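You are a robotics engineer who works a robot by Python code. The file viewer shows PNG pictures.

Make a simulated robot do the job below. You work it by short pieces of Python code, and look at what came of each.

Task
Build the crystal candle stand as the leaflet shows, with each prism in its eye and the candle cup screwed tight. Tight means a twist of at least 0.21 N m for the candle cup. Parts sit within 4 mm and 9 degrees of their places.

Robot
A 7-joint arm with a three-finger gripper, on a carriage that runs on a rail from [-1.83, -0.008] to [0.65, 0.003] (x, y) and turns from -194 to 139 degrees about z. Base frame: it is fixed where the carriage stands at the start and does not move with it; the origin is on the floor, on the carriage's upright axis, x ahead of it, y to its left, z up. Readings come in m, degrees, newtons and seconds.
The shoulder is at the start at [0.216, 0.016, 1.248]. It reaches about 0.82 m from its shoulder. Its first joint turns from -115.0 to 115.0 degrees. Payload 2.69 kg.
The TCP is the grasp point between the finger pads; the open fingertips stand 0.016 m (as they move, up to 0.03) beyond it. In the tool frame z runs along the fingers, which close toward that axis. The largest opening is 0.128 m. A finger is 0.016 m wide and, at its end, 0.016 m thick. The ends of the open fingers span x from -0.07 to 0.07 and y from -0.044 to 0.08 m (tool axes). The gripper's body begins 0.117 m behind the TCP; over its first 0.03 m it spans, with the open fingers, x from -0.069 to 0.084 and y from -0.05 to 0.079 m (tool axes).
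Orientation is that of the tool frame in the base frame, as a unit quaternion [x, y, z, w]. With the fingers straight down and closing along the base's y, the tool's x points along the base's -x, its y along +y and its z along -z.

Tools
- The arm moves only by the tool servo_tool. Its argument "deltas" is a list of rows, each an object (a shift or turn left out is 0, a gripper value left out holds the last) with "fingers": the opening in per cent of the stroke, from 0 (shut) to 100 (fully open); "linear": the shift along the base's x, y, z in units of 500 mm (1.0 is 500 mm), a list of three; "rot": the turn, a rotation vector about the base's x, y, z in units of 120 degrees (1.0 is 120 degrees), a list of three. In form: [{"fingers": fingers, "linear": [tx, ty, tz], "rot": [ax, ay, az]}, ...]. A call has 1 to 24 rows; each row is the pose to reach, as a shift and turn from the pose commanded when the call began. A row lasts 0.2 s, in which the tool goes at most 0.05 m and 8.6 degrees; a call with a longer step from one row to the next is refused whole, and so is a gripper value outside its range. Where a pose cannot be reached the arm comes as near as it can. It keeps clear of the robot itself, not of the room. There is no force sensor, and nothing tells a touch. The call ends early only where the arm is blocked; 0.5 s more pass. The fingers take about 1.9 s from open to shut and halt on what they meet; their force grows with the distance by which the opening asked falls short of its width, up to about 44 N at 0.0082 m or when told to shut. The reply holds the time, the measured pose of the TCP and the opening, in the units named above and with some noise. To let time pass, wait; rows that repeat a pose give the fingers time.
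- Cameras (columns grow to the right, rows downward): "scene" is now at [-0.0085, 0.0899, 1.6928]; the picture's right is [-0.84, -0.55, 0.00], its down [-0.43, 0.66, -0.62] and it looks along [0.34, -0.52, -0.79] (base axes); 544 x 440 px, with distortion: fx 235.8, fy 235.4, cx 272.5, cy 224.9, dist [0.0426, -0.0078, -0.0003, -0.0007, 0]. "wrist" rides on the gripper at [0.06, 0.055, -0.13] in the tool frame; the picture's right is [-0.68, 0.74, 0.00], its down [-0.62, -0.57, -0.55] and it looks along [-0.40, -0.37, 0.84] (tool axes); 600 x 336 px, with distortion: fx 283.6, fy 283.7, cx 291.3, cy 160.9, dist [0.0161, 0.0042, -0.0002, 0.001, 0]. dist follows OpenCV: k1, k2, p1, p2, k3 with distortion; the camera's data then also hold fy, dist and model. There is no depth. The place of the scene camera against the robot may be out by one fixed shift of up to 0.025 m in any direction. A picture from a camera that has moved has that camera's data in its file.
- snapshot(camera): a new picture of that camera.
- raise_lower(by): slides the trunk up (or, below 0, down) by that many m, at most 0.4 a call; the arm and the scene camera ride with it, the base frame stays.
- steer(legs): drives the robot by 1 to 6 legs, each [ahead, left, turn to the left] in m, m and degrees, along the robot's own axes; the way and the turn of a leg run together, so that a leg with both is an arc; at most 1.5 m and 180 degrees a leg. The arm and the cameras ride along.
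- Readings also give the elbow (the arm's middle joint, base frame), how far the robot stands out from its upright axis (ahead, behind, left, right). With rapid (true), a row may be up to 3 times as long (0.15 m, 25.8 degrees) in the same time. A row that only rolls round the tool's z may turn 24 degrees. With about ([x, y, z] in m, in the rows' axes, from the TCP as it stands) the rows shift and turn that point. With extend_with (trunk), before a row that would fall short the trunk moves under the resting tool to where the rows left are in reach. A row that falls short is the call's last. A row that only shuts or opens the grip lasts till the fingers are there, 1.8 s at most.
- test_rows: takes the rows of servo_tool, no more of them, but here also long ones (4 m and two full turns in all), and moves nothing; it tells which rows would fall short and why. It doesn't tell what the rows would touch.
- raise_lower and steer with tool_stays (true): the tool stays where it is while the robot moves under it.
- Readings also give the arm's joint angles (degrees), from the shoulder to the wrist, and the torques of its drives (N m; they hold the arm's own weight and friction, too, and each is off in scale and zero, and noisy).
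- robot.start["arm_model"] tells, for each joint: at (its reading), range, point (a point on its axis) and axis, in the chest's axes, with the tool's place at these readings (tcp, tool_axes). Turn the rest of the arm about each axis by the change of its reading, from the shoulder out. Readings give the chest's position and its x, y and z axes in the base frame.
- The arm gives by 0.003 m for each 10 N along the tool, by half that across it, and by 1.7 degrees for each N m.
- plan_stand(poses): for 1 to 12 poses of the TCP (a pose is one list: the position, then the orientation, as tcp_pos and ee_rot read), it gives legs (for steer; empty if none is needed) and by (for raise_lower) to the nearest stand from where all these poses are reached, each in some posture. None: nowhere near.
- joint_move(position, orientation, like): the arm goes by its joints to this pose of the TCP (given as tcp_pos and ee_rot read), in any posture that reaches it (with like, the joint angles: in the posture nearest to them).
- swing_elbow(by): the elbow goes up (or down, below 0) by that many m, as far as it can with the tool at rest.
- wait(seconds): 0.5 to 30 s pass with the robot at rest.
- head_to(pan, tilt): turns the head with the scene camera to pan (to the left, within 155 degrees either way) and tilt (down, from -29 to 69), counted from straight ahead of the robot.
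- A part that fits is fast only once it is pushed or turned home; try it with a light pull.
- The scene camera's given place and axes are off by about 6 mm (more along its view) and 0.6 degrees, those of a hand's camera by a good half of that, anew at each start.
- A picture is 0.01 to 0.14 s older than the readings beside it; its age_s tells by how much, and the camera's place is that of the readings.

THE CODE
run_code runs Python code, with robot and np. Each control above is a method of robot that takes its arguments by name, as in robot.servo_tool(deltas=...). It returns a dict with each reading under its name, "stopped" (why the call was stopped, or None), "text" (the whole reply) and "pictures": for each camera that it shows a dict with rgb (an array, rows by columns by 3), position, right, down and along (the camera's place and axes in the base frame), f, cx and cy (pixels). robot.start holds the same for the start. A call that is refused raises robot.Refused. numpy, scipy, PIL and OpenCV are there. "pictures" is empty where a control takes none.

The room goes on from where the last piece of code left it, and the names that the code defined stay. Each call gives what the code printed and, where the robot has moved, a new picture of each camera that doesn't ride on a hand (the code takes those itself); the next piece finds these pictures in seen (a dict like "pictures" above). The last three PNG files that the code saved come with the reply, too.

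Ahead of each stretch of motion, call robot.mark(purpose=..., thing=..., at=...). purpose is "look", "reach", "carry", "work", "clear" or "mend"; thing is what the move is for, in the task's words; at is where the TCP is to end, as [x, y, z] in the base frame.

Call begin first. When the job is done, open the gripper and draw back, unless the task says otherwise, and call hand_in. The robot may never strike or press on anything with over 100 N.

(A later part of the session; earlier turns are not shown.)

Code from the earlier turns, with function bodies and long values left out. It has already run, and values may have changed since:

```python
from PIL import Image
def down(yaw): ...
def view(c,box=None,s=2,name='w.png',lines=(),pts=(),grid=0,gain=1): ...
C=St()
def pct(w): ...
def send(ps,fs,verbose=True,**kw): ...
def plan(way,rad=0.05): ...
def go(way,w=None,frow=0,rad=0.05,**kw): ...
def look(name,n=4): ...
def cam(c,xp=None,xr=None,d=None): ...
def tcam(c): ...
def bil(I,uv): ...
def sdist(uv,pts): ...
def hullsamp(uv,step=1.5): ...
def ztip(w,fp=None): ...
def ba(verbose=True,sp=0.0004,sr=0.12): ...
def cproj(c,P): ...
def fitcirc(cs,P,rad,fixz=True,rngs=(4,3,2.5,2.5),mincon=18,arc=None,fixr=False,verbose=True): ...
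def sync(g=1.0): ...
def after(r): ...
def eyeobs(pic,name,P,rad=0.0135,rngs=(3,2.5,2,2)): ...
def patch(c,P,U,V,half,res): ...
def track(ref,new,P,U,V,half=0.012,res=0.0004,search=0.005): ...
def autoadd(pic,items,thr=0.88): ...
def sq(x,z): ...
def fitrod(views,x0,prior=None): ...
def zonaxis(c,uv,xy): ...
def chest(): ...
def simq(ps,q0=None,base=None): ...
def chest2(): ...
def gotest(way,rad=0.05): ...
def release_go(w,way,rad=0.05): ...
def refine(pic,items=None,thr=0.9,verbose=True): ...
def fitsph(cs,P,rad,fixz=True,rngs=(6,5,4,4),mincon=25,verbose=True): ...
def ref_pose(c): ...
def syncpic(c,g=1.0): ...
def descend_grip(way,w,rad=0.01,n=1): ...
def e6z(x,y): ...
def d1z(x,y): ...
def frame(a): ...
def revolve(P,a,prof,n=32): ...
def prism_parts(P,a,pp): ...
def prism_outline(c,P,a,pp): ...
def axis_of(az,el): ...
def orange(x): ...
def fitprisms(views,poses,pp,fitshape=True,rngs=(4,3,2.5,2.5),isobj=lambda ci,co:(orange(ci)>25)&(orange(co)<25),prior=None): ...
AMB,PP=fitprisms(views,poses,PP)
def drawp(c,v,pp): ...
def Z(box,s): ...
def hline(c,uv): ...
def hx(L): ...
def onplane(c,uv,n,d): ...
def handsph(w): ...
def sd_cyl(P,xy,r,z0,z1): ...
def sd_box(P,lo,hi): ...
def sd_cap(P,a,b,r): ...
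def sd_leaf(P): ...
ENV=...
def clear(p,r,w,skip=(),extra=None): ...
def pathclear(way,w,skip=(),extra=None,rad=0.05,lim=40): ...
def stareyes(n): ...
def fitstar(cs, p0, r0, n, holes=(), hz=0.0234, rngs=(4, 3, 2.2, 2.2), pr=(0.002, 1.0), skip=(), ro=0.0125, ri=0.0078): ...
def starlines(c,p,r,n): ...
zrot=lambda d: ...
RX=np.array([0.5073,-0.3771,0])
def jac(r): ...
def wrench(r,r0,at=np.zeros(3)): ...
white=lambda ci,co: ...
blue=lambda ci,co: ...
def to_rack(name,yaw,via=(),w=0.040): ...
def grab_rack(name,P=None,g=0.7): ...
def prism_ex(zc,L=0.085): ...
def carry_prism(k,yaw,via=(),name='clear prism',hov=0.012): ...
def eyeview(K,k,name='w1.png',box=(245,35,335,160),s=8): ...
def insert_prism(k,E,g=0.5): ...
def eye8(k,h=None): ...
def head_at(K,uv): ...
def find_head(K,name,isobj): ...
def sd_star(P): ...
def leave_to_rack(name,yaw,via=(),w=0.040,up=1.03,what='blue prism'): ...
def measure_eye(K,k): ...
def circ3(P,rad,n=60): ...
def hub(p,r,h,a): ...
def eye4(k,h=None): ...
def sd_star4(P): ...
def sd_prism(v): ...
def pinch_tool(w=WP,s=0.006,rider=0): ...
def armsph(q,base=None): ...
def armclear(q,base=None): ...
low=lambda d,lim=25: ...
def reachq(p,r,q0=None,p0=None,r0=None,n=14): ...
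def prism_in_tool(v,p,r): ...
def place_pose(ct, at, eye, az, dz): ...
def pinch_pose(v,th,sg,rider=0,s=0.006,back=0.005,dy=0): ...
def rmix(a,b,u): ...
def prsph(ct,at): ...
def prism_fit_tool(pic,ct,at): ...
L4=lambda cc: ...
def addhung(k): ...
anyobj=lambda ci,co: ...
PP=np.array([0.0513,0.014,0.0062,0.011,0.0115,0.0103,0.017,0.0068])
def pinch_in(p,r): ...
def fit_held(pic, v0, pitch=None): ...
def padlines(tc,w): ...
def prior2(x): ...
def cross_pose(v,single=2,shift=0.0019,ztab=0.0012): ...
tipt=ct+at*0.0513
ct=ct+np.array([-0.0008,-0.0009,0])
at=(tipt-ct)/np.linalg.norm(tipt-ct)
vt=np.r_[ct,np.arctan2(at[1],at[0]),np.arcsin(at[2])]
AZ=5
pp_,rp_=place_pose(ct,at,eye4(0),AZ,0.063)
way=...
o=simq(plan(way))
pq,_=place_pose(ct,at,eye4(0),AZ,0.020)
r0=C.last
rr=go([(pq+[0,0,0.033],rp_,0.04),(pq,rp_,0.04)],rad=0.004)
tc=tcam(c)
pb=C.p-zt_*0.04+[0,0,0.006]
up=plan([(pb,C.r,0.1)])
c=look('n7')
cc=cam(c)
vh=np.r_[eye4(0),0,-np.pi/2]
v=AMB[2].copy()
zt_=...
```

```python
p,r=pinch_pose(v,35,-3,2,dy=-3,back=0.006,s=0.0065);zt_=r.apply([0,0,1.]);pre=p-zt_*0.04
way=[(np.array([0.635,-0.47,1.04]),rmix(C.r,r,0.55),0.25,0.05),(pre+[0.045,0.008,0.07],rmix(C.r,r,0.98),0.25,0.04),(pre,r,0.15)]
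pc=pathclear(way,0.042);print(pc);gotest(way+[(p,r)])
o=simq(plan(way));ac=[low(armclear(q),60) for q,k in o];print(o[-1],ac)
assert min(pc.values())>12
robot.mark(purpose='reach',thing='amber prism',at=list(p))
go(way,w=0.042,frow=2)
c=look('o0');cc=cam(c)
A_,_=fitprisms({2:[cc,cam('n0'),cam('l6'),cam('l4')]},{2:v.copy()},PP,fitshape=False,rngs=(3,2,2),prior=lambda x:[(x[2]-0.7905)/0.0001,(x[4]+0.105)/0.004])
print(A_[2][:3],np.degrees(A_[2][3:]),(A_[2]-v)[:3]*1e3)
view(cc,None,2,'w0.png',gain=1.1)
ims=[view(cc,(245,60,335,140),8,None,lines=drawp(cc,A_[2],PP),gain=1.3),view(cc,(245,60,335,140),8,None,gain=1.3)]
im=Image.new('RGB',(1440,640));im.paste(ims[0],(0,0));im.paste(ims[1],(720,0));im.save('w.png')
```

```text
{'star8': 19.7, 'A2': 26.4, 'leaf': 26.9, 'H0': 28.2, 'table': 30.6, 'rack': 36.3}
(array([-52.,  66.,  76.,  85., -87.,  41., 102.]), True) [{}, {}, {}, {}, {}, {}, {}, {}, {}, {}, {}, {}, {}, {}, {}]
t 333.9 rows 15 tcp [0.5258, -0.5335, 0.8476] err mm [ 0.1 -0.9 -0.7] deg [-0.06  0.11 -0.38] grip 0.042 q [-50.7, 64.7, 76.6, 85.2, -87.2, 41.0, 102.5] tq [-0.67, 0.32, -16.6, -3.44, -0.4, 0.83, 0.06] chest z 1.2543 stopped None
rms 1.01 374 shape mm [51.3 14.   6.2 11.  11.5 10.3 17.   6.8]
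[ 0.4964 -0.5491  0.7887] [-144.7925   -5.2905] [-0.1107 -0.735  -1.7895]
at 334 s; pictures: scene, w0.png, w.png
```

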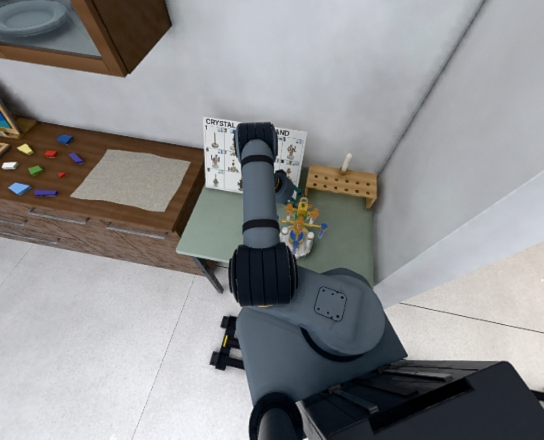

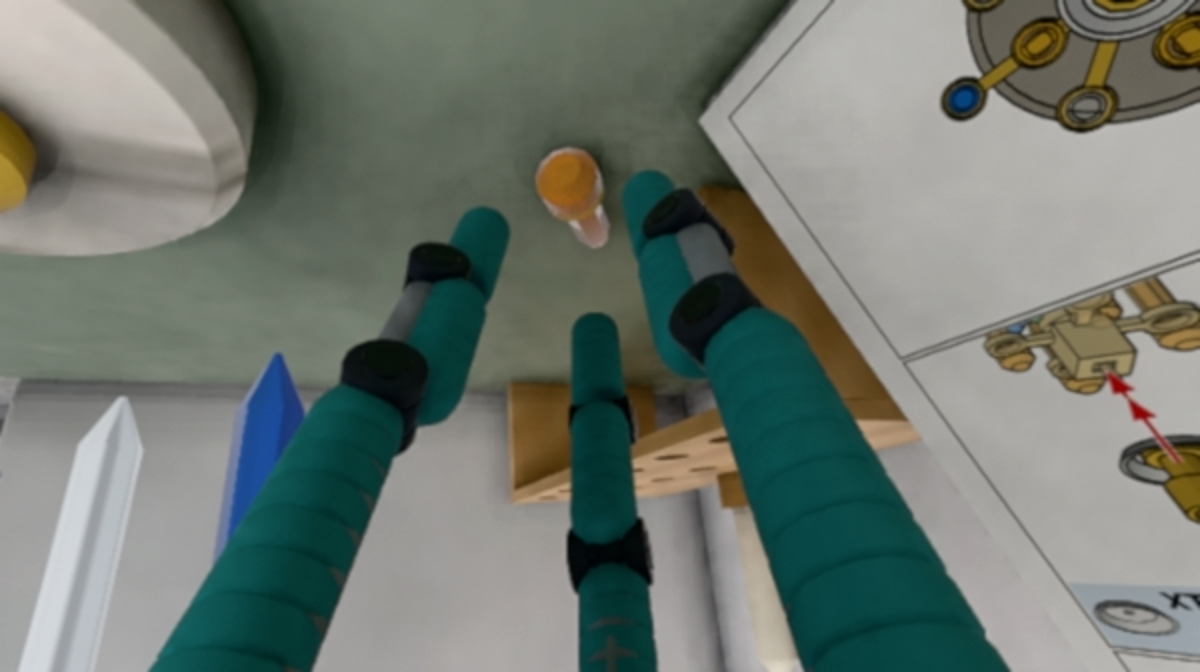

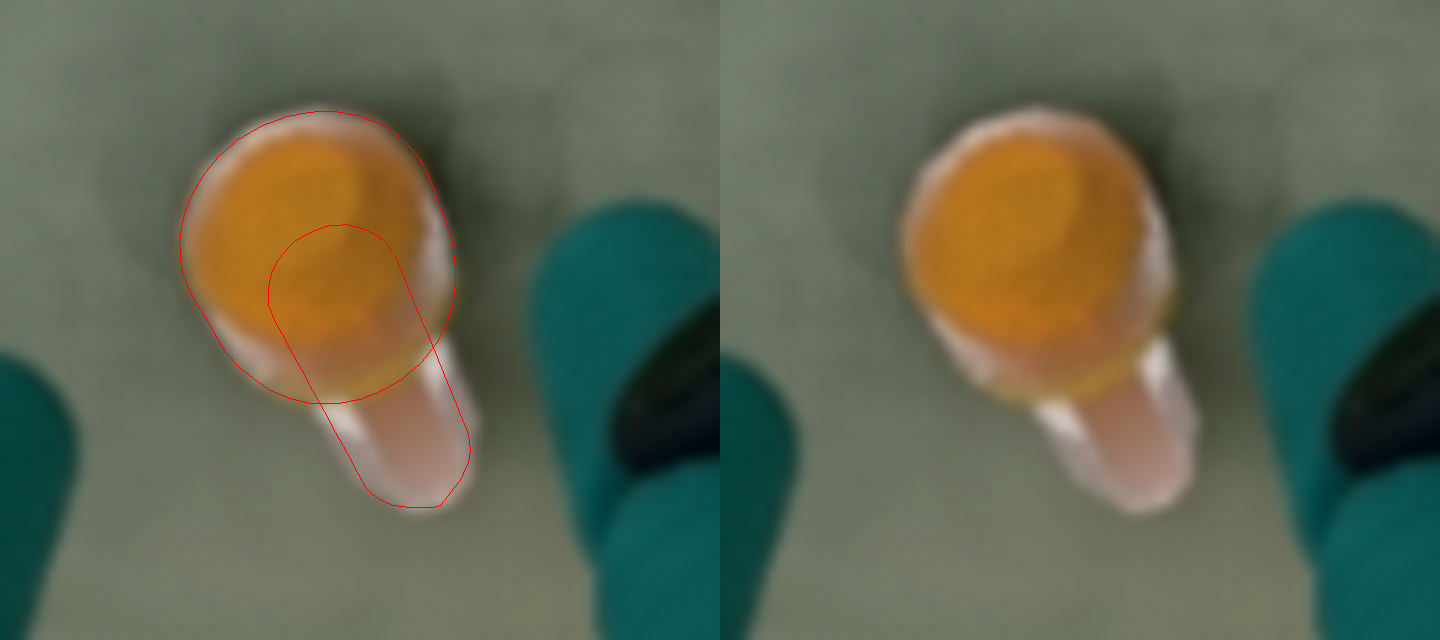

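```python
v=A_[2].copy();v[:3]=[0.4964,-0.5487,0.7900];v[4]=np.radians(-5.7)
p,r=pinch_pose(v,35,-3,2,dy=-2,back=0.006,s=0.0062);print(low(clear(p,r,0.0273)))
sync(0.4)
pinch_in(p,r)
c=look('o1');cc=cam(c);print(c['grip'])
ct,at=prism_in_tool(v,c['tcp'],c['rot']);print(ct,at,np.degrees(np.arccos(at[2])), 'head centre vs pinch',(ct-at*0.006-pinch_tool(c['grip'],0.0062,2))*1e3)
vt=np.r_[ct,np.arctan2(at[1],at[0]),np.arcsin(at[2])]
tc=tcam(c)
ims=[view(tc,(235,75,345,175),7,None,lines=drawp(tc,vt,PP)+padlines(tc,c['grip']+0.0006),gain=1.3),view(tcam('l2'),(235,75,345,175),7,None,lines=drawp(tc,vt,PP),gain=1.3)]
im=Image.new('RGB',(1540,700));im.paste(ims[0],(0,0));im.paste(ims[1],(770,0));im.save('w.png')
```

```text
{'A2': -1.0, 'table': 0.7, 'star8': 18.9, 'leaf': 20.9}
t 336.3 rows 10 tcp [0.5051, -0.5448, 0.8167] err mm [-0.5 -0.9  1.4] deg [-0.18  0.    0.15] grip 0.027 q [-49.1, 66.2, 82.6, 80.1, -91.7, 39.3, 104.2] tq [-0.35, 0.49, -15.1, -2.76, -0.27, 0.52, 0.07] chest z 1.2543 stopped None
0.027
[0.0068 0.0036 0.0273] [-0.6721 -0.3511  0.6519] 49.31389283945869 head centre vs pinch [1.5006 0.3558 0.6008]
at 336 s; pictures: scene, w.png
```

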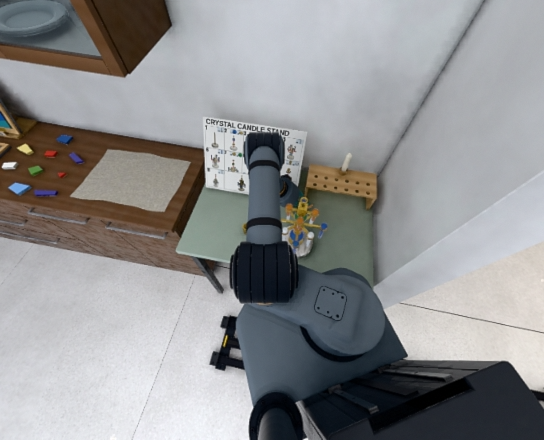

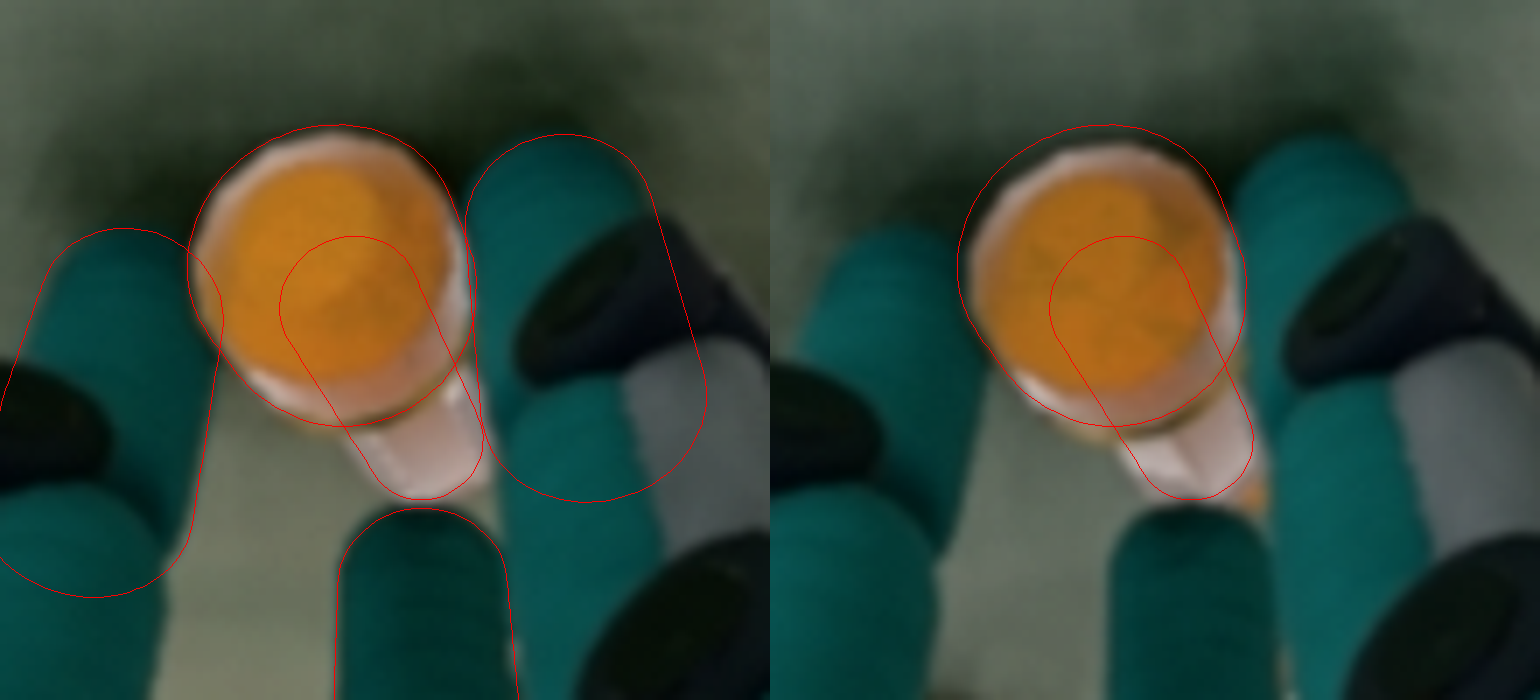

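```python
ct=ct+np.array([-0.0005,0.0,0]);vt=np.r_[ct,np.arctan2(at[1],at[0]),np.arcsin(at[2])];ENV.pop('A2')
AZ=255
for dz in (0.025,0.021,0.015):
    pp_,rp_=place_pose(ct,at,eye4(3),AZ,dz);print(dz,low(clear(pp_,rp_,0.027),15),low(clear(pp_,rp_,0.037),15))
pp_,rp_=place_pose(ct,at,eye4(3),AZ,0.063)
way=[(C.p+[0.012,0.0,0.04],C.r,0.1,0.02),(np.array([0.555,-0.535,0.97]),rmix(C.r,rp_,0.08),0.22,0.05),(np.array([0.53,-0.52,1.09]),rmix(C.r,rp_,0.45),0.25,0.05),(pp_+[0.0,-0.03,0.015],rmix(C.r,rp_,0.95),0.2,0.02),(pp_,rp_,0.1)]
pc=pathclear(way,0.027,extra=prsph(ct,at),skip=('table',));print(pc);gotest(way+[(pp_-[0,0,0.045],rp_)])
o=simq(plan(way));print(o[-1],[low(armclear(q),60) for q,k in o])
assert min(pc.values())>8
robot.mark(purpose='carry',thing='amber prism',at=list(pp_-[0,0,0.042]))
go(way)
c=look('o2');tc=tcam(c);cc=cam(c);print(c['grip'])
view(cc,None,2,'w0.png',lines=L4(cc))
view(tc,(200,20,390,185),5,'w.png',lines=drawp(tc,vt,PP)+L4(cc),gain=1.2)
```

```text
0.025 {'star4': 5.3} {'star4': 4.6}
0.021 {'star4': 2.6} {'star4': 3.5}
0.015 {'star4': 0.7} {'star4': 3.6}
{'star4': 8.5, 'rack': 16.6, 'star8': 18.4, 'ring2': 19.1, 'leaf': 21.0, 'rod': 28.1, 'green': 37.9}
(array([ 16.,  14.,  51.,  79., -30., 121., -57.]), True) [{}, {}, {}, {}, {}, {}, {}, {}, {}, {}, {}, {}, {}, {}, {}, {}, {}]
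t 340.1 rows 17 tcp [0.4994, -0.4433, 1.0979] err mm [ 0.4  0.4 -0.4] deg [ 0.18 -0.08 -0.35] grip 0.027 q [15.6, 14.1, 51.2, 79.8, -29.5, 120.1, -57.1] tq [-0.23, -0.22, -15.47, -3.5, 0.19, 1.54, 0.02] chest z 1.2543 stopped None
0.027
at 340 s; pictures: scene, w0.png, w.png
```

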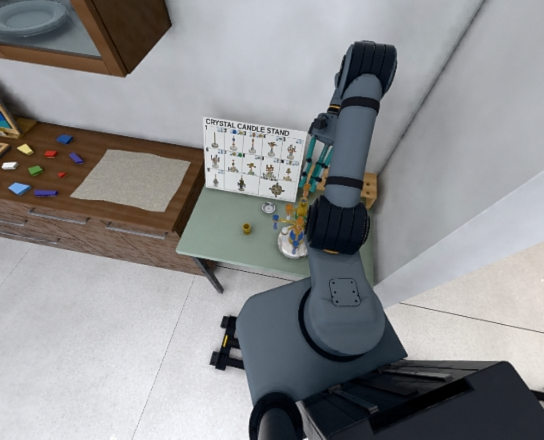

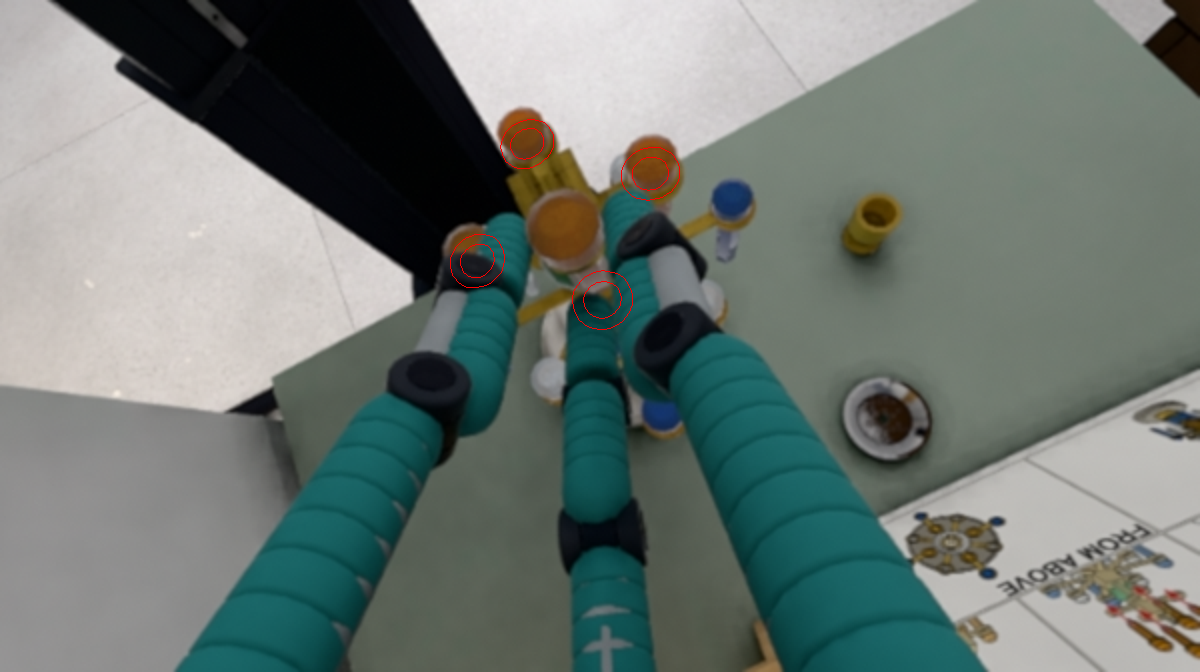

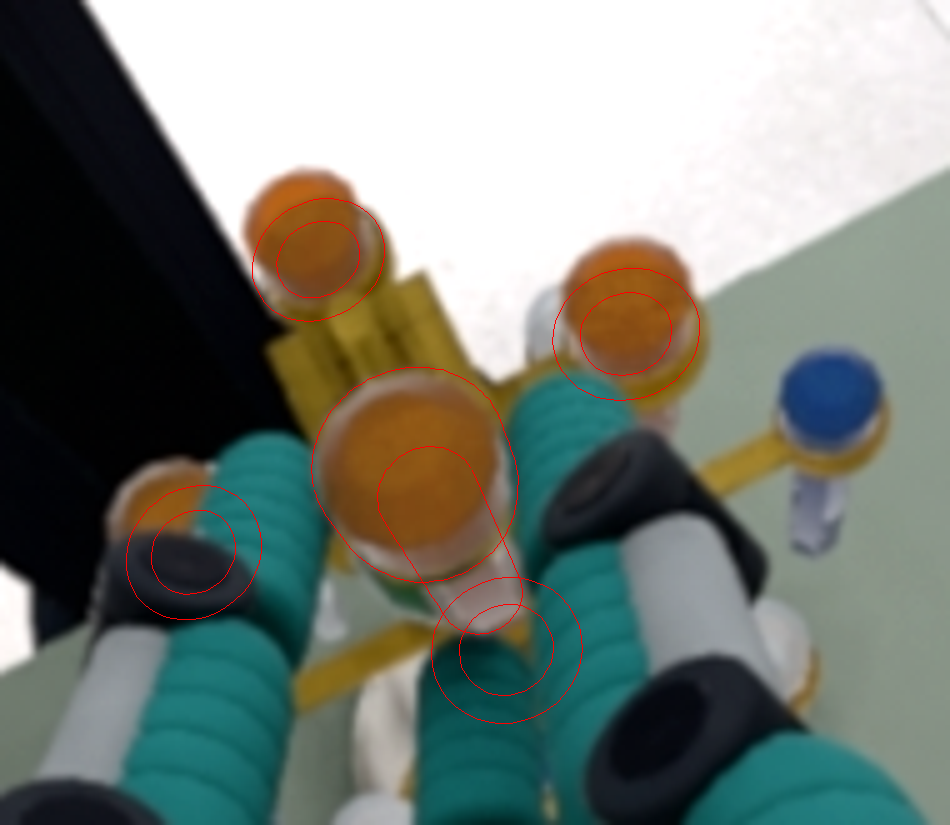

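```python
sync(0.4)
sh=np.array(cc['right'])*[1,1,0]*0.0007+np.array(cc['down'])*[1,1,0]*0.0005;print(sh)
pq,_=place_pose(ct,at,eye4(3)+sh,AZ,0.021)
r0=C.last
rr=go([(pq+[0,0,0.032],rp_,0.04),(pq,rp_,0.04)],rad=0.004)
c=look('o3');tc=tcam(c);cc=cam(c);print(c['grip'],wrench(rr,r0))
view(tc,(200,10,390,185),5,'w.png',lines=drawp(tc,vt,PP)+L4(cc),gain=1.2)
```

```text
[ 0.0004 -0.0007 -0.    ]
t 341.7 rows 6 tcp [0.4983, -0.4443, 1.0559] err mm [-1.1  0.1 -0.4] deg [-0.1  -0.05  0.34] grip 0.027 q [14.4, 15.5, 56.8, 79.2, -26.0, 112.8, -54.6] tq [-0.87, 0.33, -16.15, -3.13, 0.33, 1.27, 0.05] chest z 1.2542 stopped None
0.027 [-0.3144  0.6364  1.4417  0.0086  0.0141  0.0728]
at 342 s; pictures: scene, w.png
```

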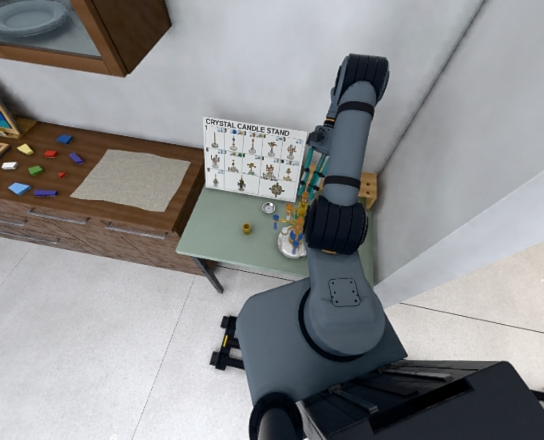

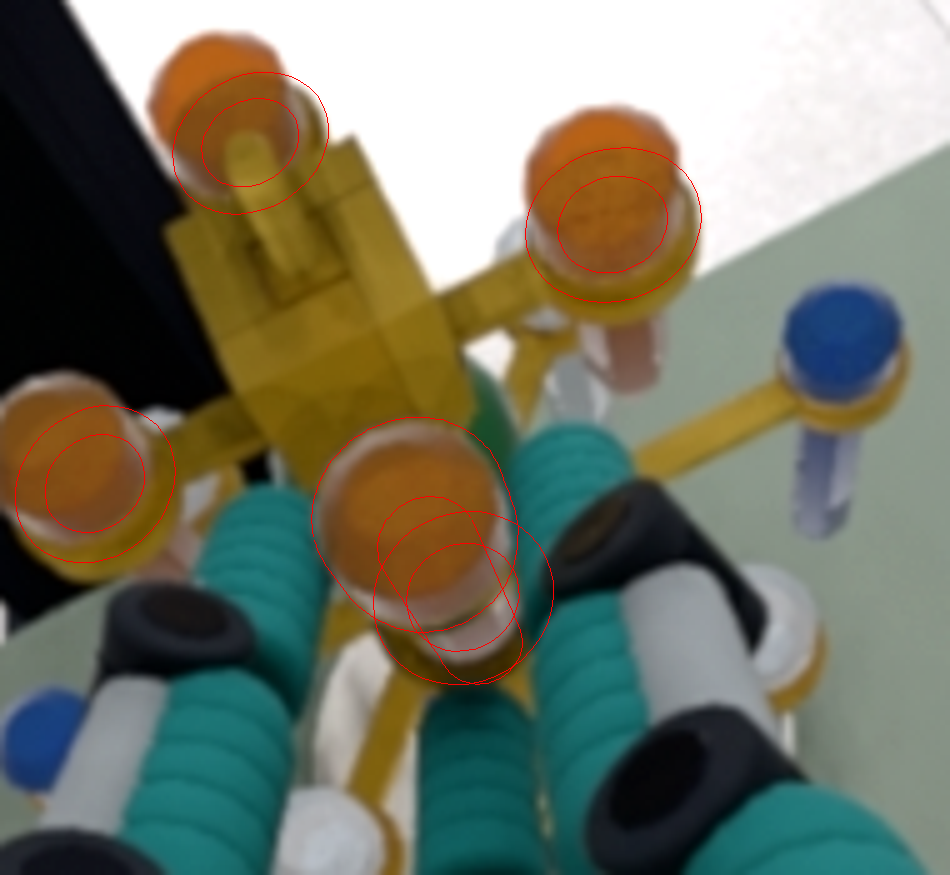

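```python
zt_=C.r.apply([0,0,1.]);pb=C.p-zt_*0.03+[0,0,0.012]
gotest([(pb,C.r,0.1)]);print(low(clear(pb,C.r,0.037),60))
robot.mark(purpose='clear',thing='amber prism',at=list(pb))
up=plan([(pb,C.r,0.1)])
send([(C.p,C.r)]*2+up,[pct(0.037)]*(2+len(up)))
c=look('o4');cc=cam(c);addhung(3)
vh=np.r_[eye4(3),0,-np.pi/2]
view(cc,(200,10,390,185),5,'w.png',lines=drawp(cc,vh,PP)+L4(cc),gain=1.2)
D0=np.array([0.646,-0.517,0.795])
ims=[]
for n in ('n2','n3','l0','m0','k6','l4','o2','m3'):
    k=cam(n);u,w_=cproj(k,D0);d=np.linalg.norm(k['position']-D0);hw=int(0.042/d*284*1.3)
    ims.append(view(k,(u-hw,w_-hw,u+hw,w_+hw),8,None,lines=[cproj(k,circ3(D0,0.028))]).resize((400,400)))
im=Image.new('RGB',(1600,800))
for i,m in enumerate(ims): im.paste(m,(i%4*400,i//4*400))
im.save('w0.png')
```

```text
{'star4': 40.1, 'back': 48.6, 'rod': 49.7, 'ring2': 54.3, 'H2': 56.0}
t 343.4 rows 5 tcp [0.4918, -0.468, 1.0894] err mm [-1.7 -1.6  1.5] deg [-0.14 -0.07  0.4 ] grip 0.0366 q [19.0, 10.1, 56.5, 70.2, -32.8, 126.1, -59.9] tq [-0.21, -0.27, -15.81, -3.87, 0.33, 1.45, 0.0] chest z 1.2542 stopped None
at 343 s; pictures: scene, w.png, w0.png
```

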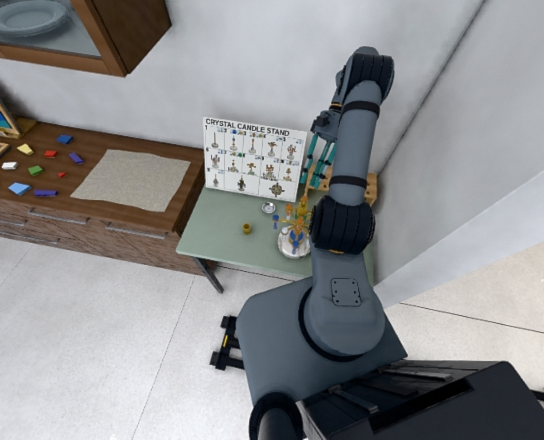

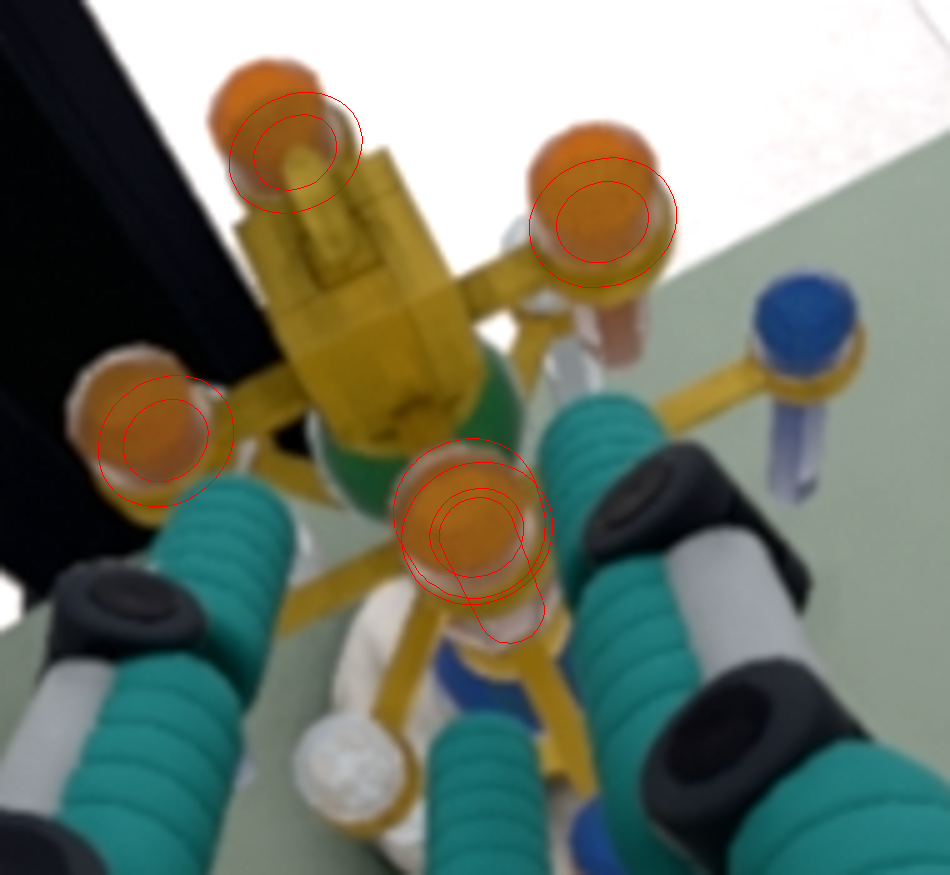

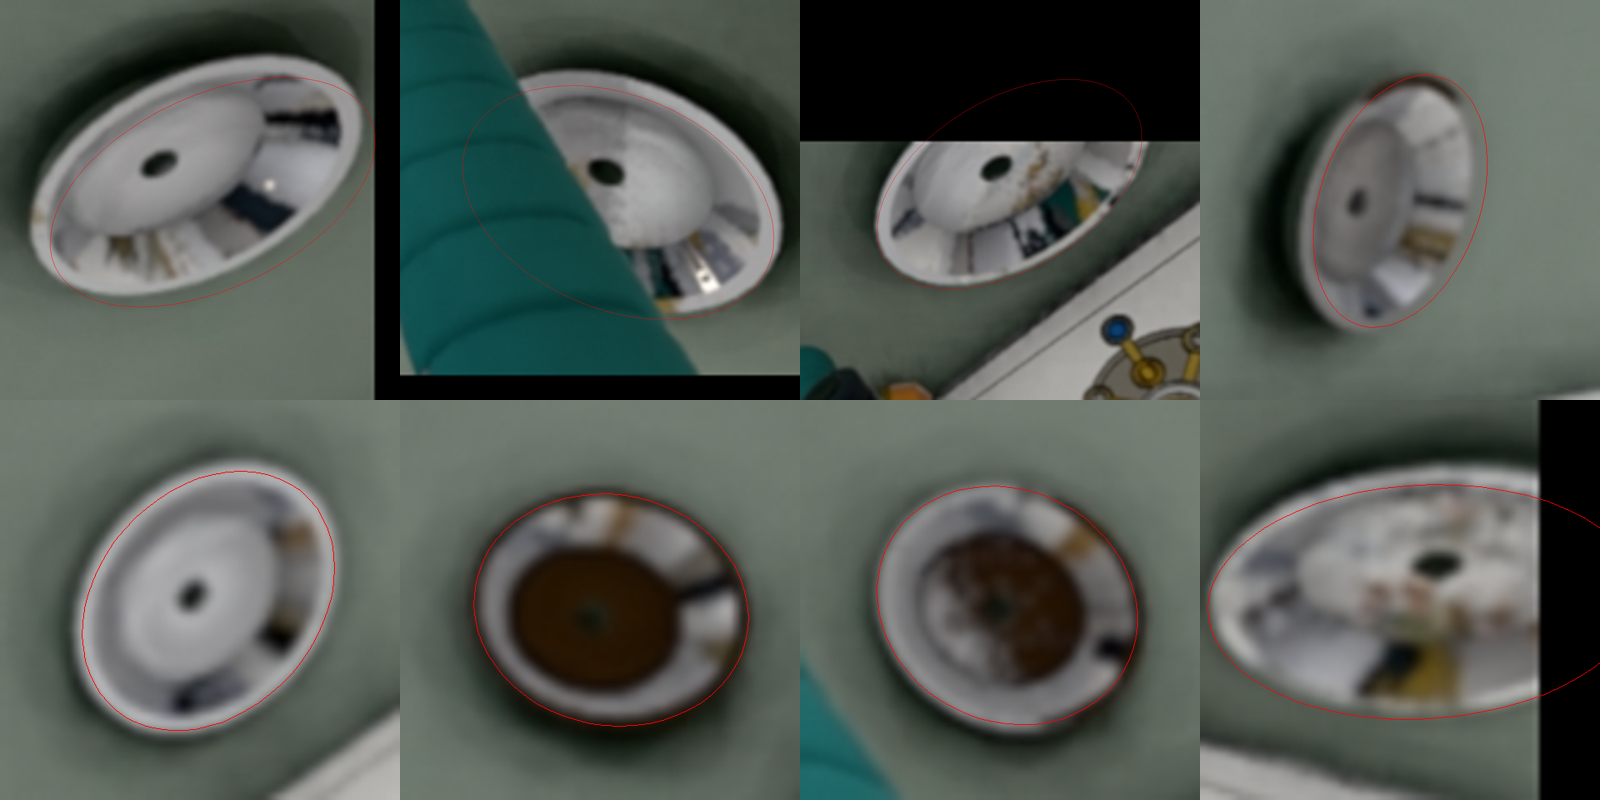

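```python
VS=[cam(n) for n in ('n2','n3','l0','m0','k6','m3')]
xr=fitcirc(VS,[0.646,-0.517,0.792],0.0285,fixz=False,rngs=(3,2.5,2,2),mincon=25)
xh=fitcirc(VS,[0.646,-0.517,0.784],0.0035,fixz=False,rngs=(3,2.5,2,2),mincon=25)
ims=[]
for n in ('n2','n3','l0','m0','k6','l4','o2','m3'):
    k=cam(n);u,w_=cproj(k,D0);d=np.linalg.norm(k['position']-D0);hw=int(0.042/d*284*1.3)
    ims.append(view(k,(u-hw,w_-hw,u+hw,w_+hw),8,None,lines=[cproj(k,circ3(xr[:3],xr[3])),cproj(k,circ3(xh[:3],xh[3])),cproj(k,circ3(xh[:3],0.019))]).resize((400,400)))
im=Image.new('RGB',(1600,800))
for i,m in enumerate(ims): im.paste(m,(i%4*400,i//4*400))
im.save('w0.png')
```

```text
circle [ 0.6467 -0.5176  0.7908] dia mm 58.1 rms 0.47 n 321
circle [ 0.6467 -0.5176  0.7839] dia mm 6.2 rms 0.48 n 432
at 343 s; pictures: w0.png
```

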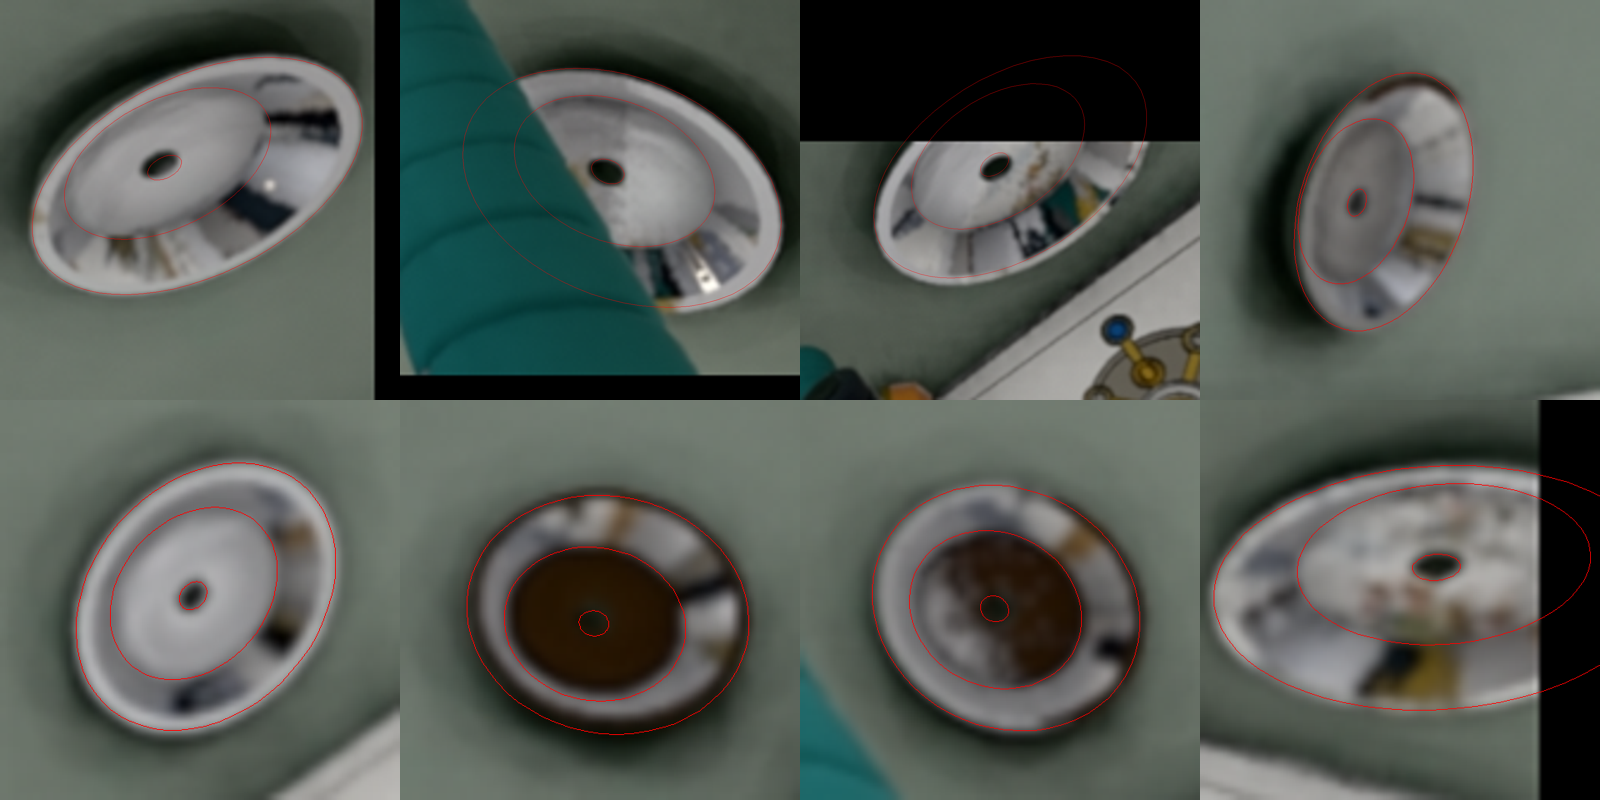

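```python
DS=np.array([0.6467,-0.5176,0]);ENV['dish']=lambda P: sd_cyl(P,DS,0.029,0.78,0.791)
ims=[]
for n in ('m5','n6','l5','l6','o3','o4','j4','i5'):
    k=cam(n);P=np.r_[RX[:2],1.061];u,w_=cproj(k,P);d=np.linalg.norm(k['position']-P);hw=int(0.02/d*284)
    ims.append(view(k,(u-hw,w_-hw,u+hw,w_+hw),8,None,gain=1.4).resize((400,400)))
im=Image.new('RGB',(1600,800))
for i,m in enumerate(ims): im.paste(m,(i%4*400,i//4*400))
im.save('w0.png')
for y in (0,-20,-47,-100,-120): print(y,np.degrees((down(y)*C.r.inv()).magnitude()).round(),low(clear(DS+[0,0,0.783+ztip(0.08)],down(y),0.082),30))
print([ztip(w) for w in (0.03,0.058,0.07,0.082)])
```

```text
0 90.0 {'table': 3.3, 'dish': 12.0, 'star8': 17.4, 'leaf': 23.3}
-20 74.0 {'table': 3.3, 'leaf': 10.7, 'dish': 12.0, 'star8': 25.7}
-47 57.0 {'leaf': 1.6, 'table': 3.3, 'dish': 12.0}
-100 54.0 {'table': 3.3, 'leaf': 10.7, 'dish': 12.0}
-120 64.0 {'table': 3.3, 'dish': 12.0, 'leaf': 23.3}
[np.float64(0.02922388667525718), np.float64(0.029780297422825827), np.float64(0.02906079139890743), np.float64(0.027744930717559242)]
at 343 s; pictures: w0.png
```

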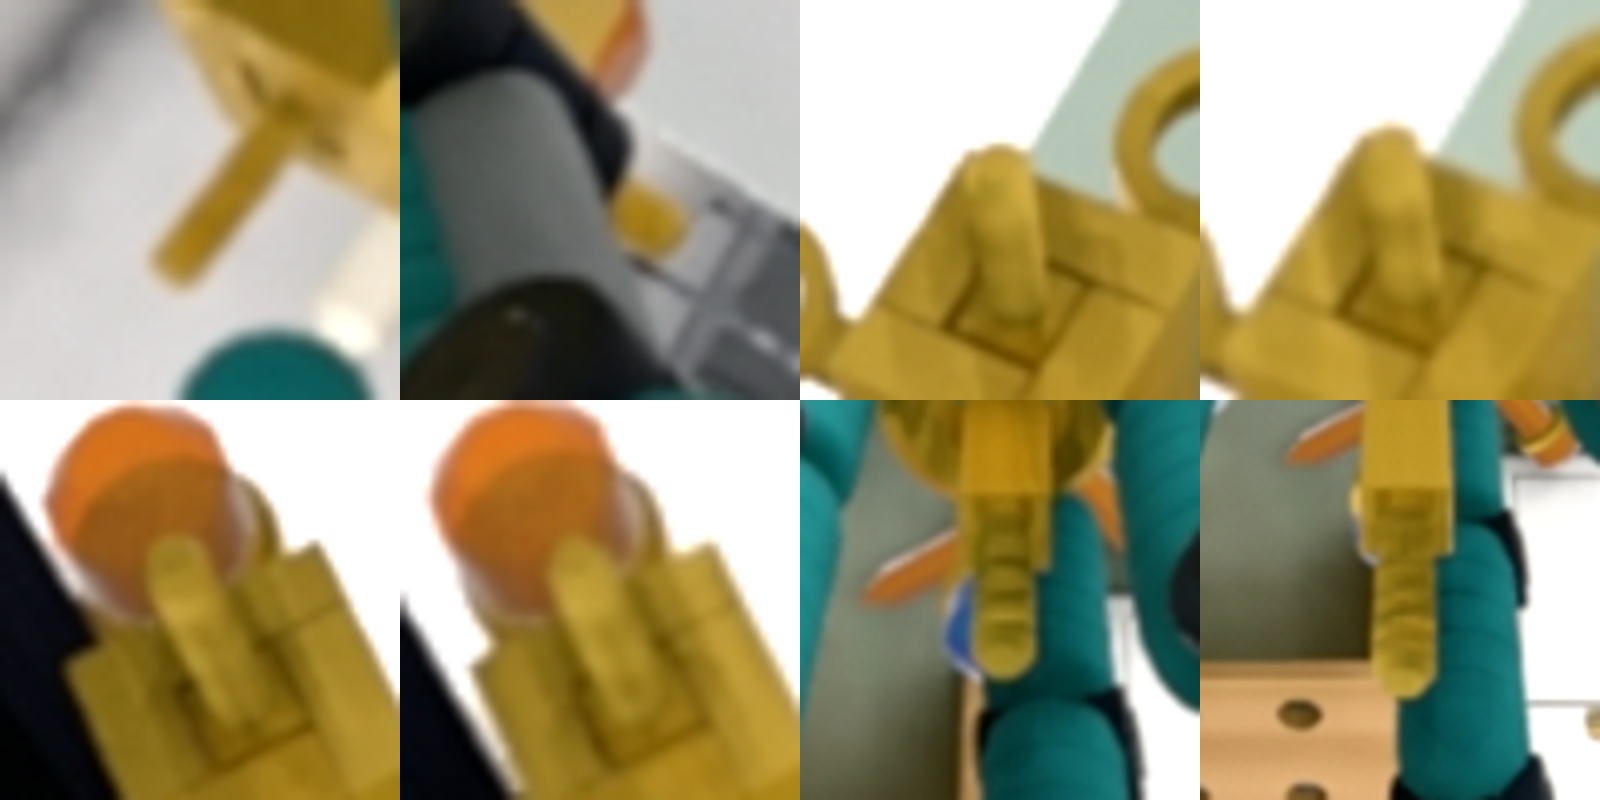

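```python
yd=-108;r=down(yd)
way=[(np.array([0.57,-0.505,1.10]),rmix(C.r,r,0.6),0.25,0.05),(DS+[0,0.005,0.99],r,0.25,0.05),(DS+[0,0,0.86],r,0.2)]
pc=pathclear(way,0.08);print(pc);gotest(way+[(DS+[0,0,0.81],r)])
o=simq(plan(way));print(o[-1],[low(armclear(q),60) for q,k in o])
assert min(pc.values())>12
robot.mark(purpose='reach',thing='clear dish',at=[DS[0],DS[1],0.812])
go(way,w=0.08,frow=4)
c=look('p0');cc=cam(c)
xr=fitcirc([cc],[DS[0],DS[1],0.7908],0.029,rngs=(3,2.5,2),mincon=25);xh=fitcirc([cc],[DS[0],DS[1],0.7839],0.0033,rngs=(3,2.5,2),mincon=25)
view(cc,None,2,'w0.png',lines=[cproj(cc,circ3(xr[:3],xr[3])),cproj(cc,circ3(xh[:3],xh[3]))])
```

```text
{'leaf': 39.5}
(array([-26.,  39.,  65.,  93.,  -6.,  25.,  28.]), True) [{}, {}, {}, {}, {}, {}, {}, {}, {}, {}, {}, {}, {}]
t 346.4 rows 13 tcp [0.6456, -0.5178, 0.8582] err mm [-1.1 -0.2 -1.8] deg [0.12 0.23 0.27] grip 0.0806 q [-28.2, 42.1, 66.4, 90.9, -7.2, 26.5, 27.3] tq [-0.31, 0.49, -16.51, -3.09, 0.08, -0.01, 0.09] chest z 1.2573 stopped None
circle [ 0.6471 -0.517   0.7908] dia mm 58.1 rms 0.1 n 67
circle [ 0.6476 -0.5166  0.7839] dia mm 6.4 rms 0.03 n 65
at 346 s; pictures: scene, w0.png
```

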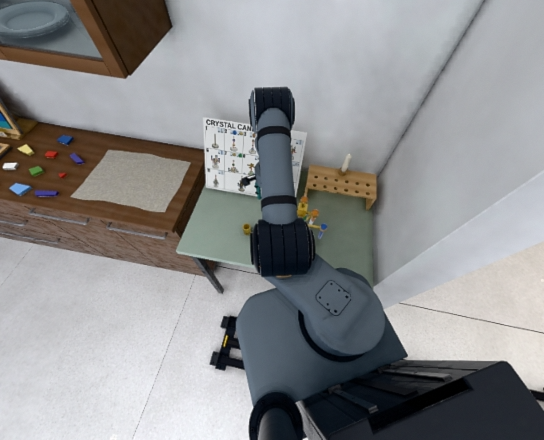

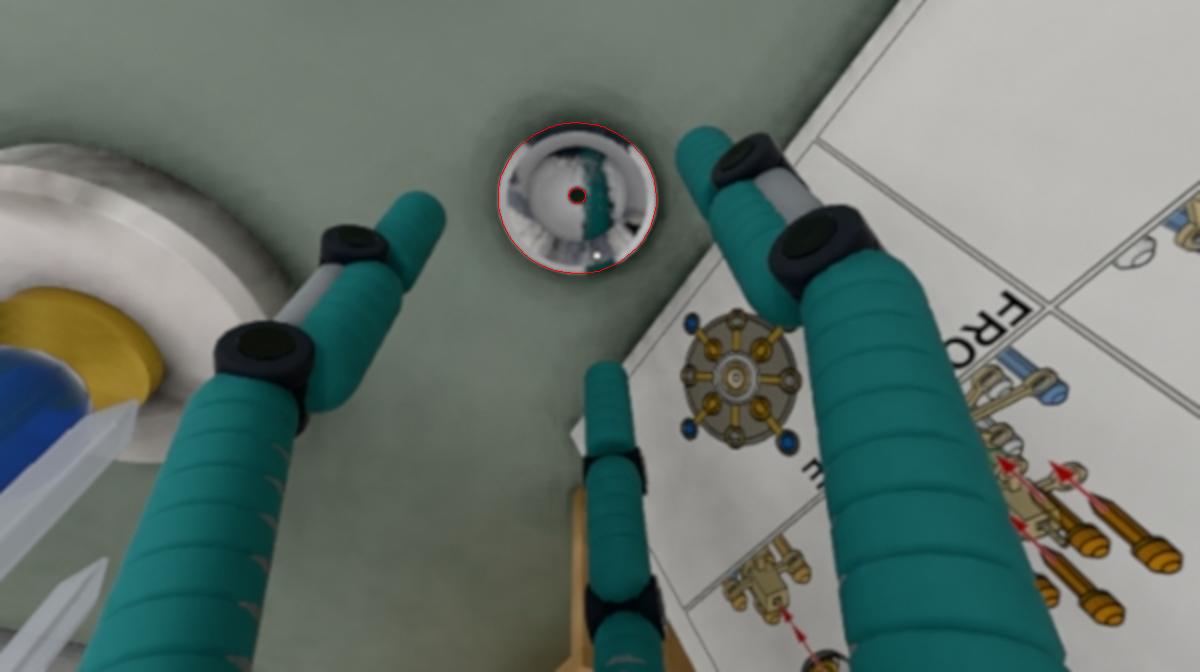

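```python
DS=np.array([0.6469,-0.5172,0]);sync(0.5)
descend_grip([(DS+[0,0,0.83],r,0.09),(DS+[0,0,0.8125],r,0.04)],0.0548,n=2)
c=look('p1');print(c['grip']);tc=tcam(c)
zr=c['tcp'][2]-0.7908;zh=c['tcp'][2]-0.7845
xr=fitcirc([tc],[0,0,zr],0.029,rngs=(3,2.5,2),mincon=25);xh=fitcirc([tc],[0,0,zh],0.0033,rngs=(3,2.5,2),mincon=25)
view(tc,(220,60,360,200),6,'w0.png',lines=[cproj(tc,circ3(xr[:3],xr[3])),cproj(tc,circ3(xh[:3],xh[3]))])
```

```text
t 348.8 rows 8 tcp [0.6461, -0.5182, 0.8135] err mm [-0.8 -1.   1. ] deg [0.05 0.32 0.18] grip 0.0573 q [-27.3, 40.8, 74.4, 85.9, -6.4, 22.9, 28.8] tq [-0.25, 0.09, -16.03, -2.7, 0.03, 0.1, 0.05] chest z 1.2573 stopped None
0.0573
circle [-0.0005 -0.0004  0.0227] dia mm 58.7 rms 0.1 n 40
circle [0.0002 0.0003 0.029 ] dia mm 6.7 rms 0.03 n 48
at 349 s; pictures: scene, w0.png
```

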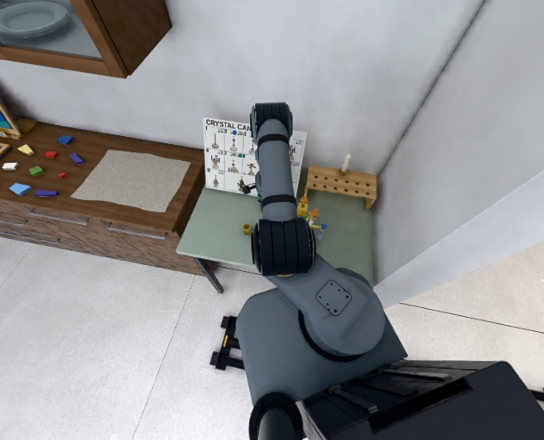

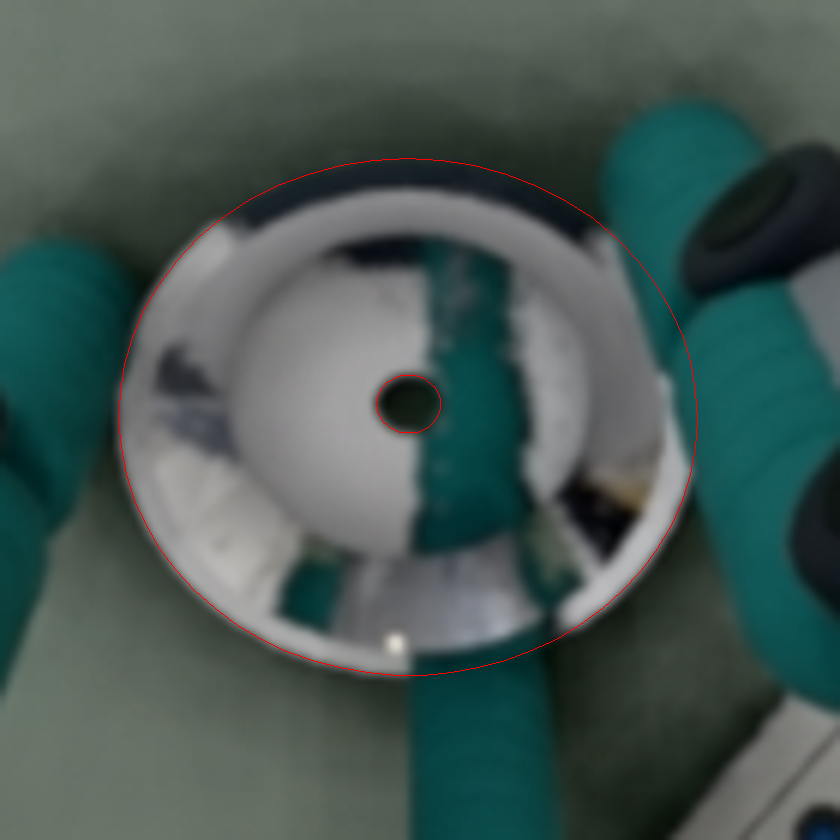

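```python
for n in ('i4','i5','j3','j4','k5','k6','j5','i6'): refine(n,verbose=False)
def studlines(k,xy,ztop=1.071,rad=0.003):
    P=np.r_[circ3([xy[0],xy[1],ztop],rad-0.001),circ3([xy[0],xy[1],ztop-0.001],rad),circ3([xy[0],xy[1],1.05],rad)]
    return [hullsamp(cproj(k,P),1.0)[0]]
ims=[]
for n in ('i4','i5','j3','j4','k5','k6','m5','l5'):
    k=cam(n);P=np.r_[RX[:2],1.064];u,w_=cproj(k,P);d=np.linalg.norm(k['position']-P);hw=int(0.014/d*284)
    ims.append(view(k,(u-hw,w_-hw,u+hw,w_+hw),10,None,gain=1.4,lines=studlines(k,RX)).resize((400,400),Image.LANCZOS))
im=Image.new('RGB',(1600,800))
for i,m in enumerate(ims): im.paste(m,(i%4*400,i//4*400))
im.save('w0.png')
```

```text
at 349 s; pictures: w0.png
```

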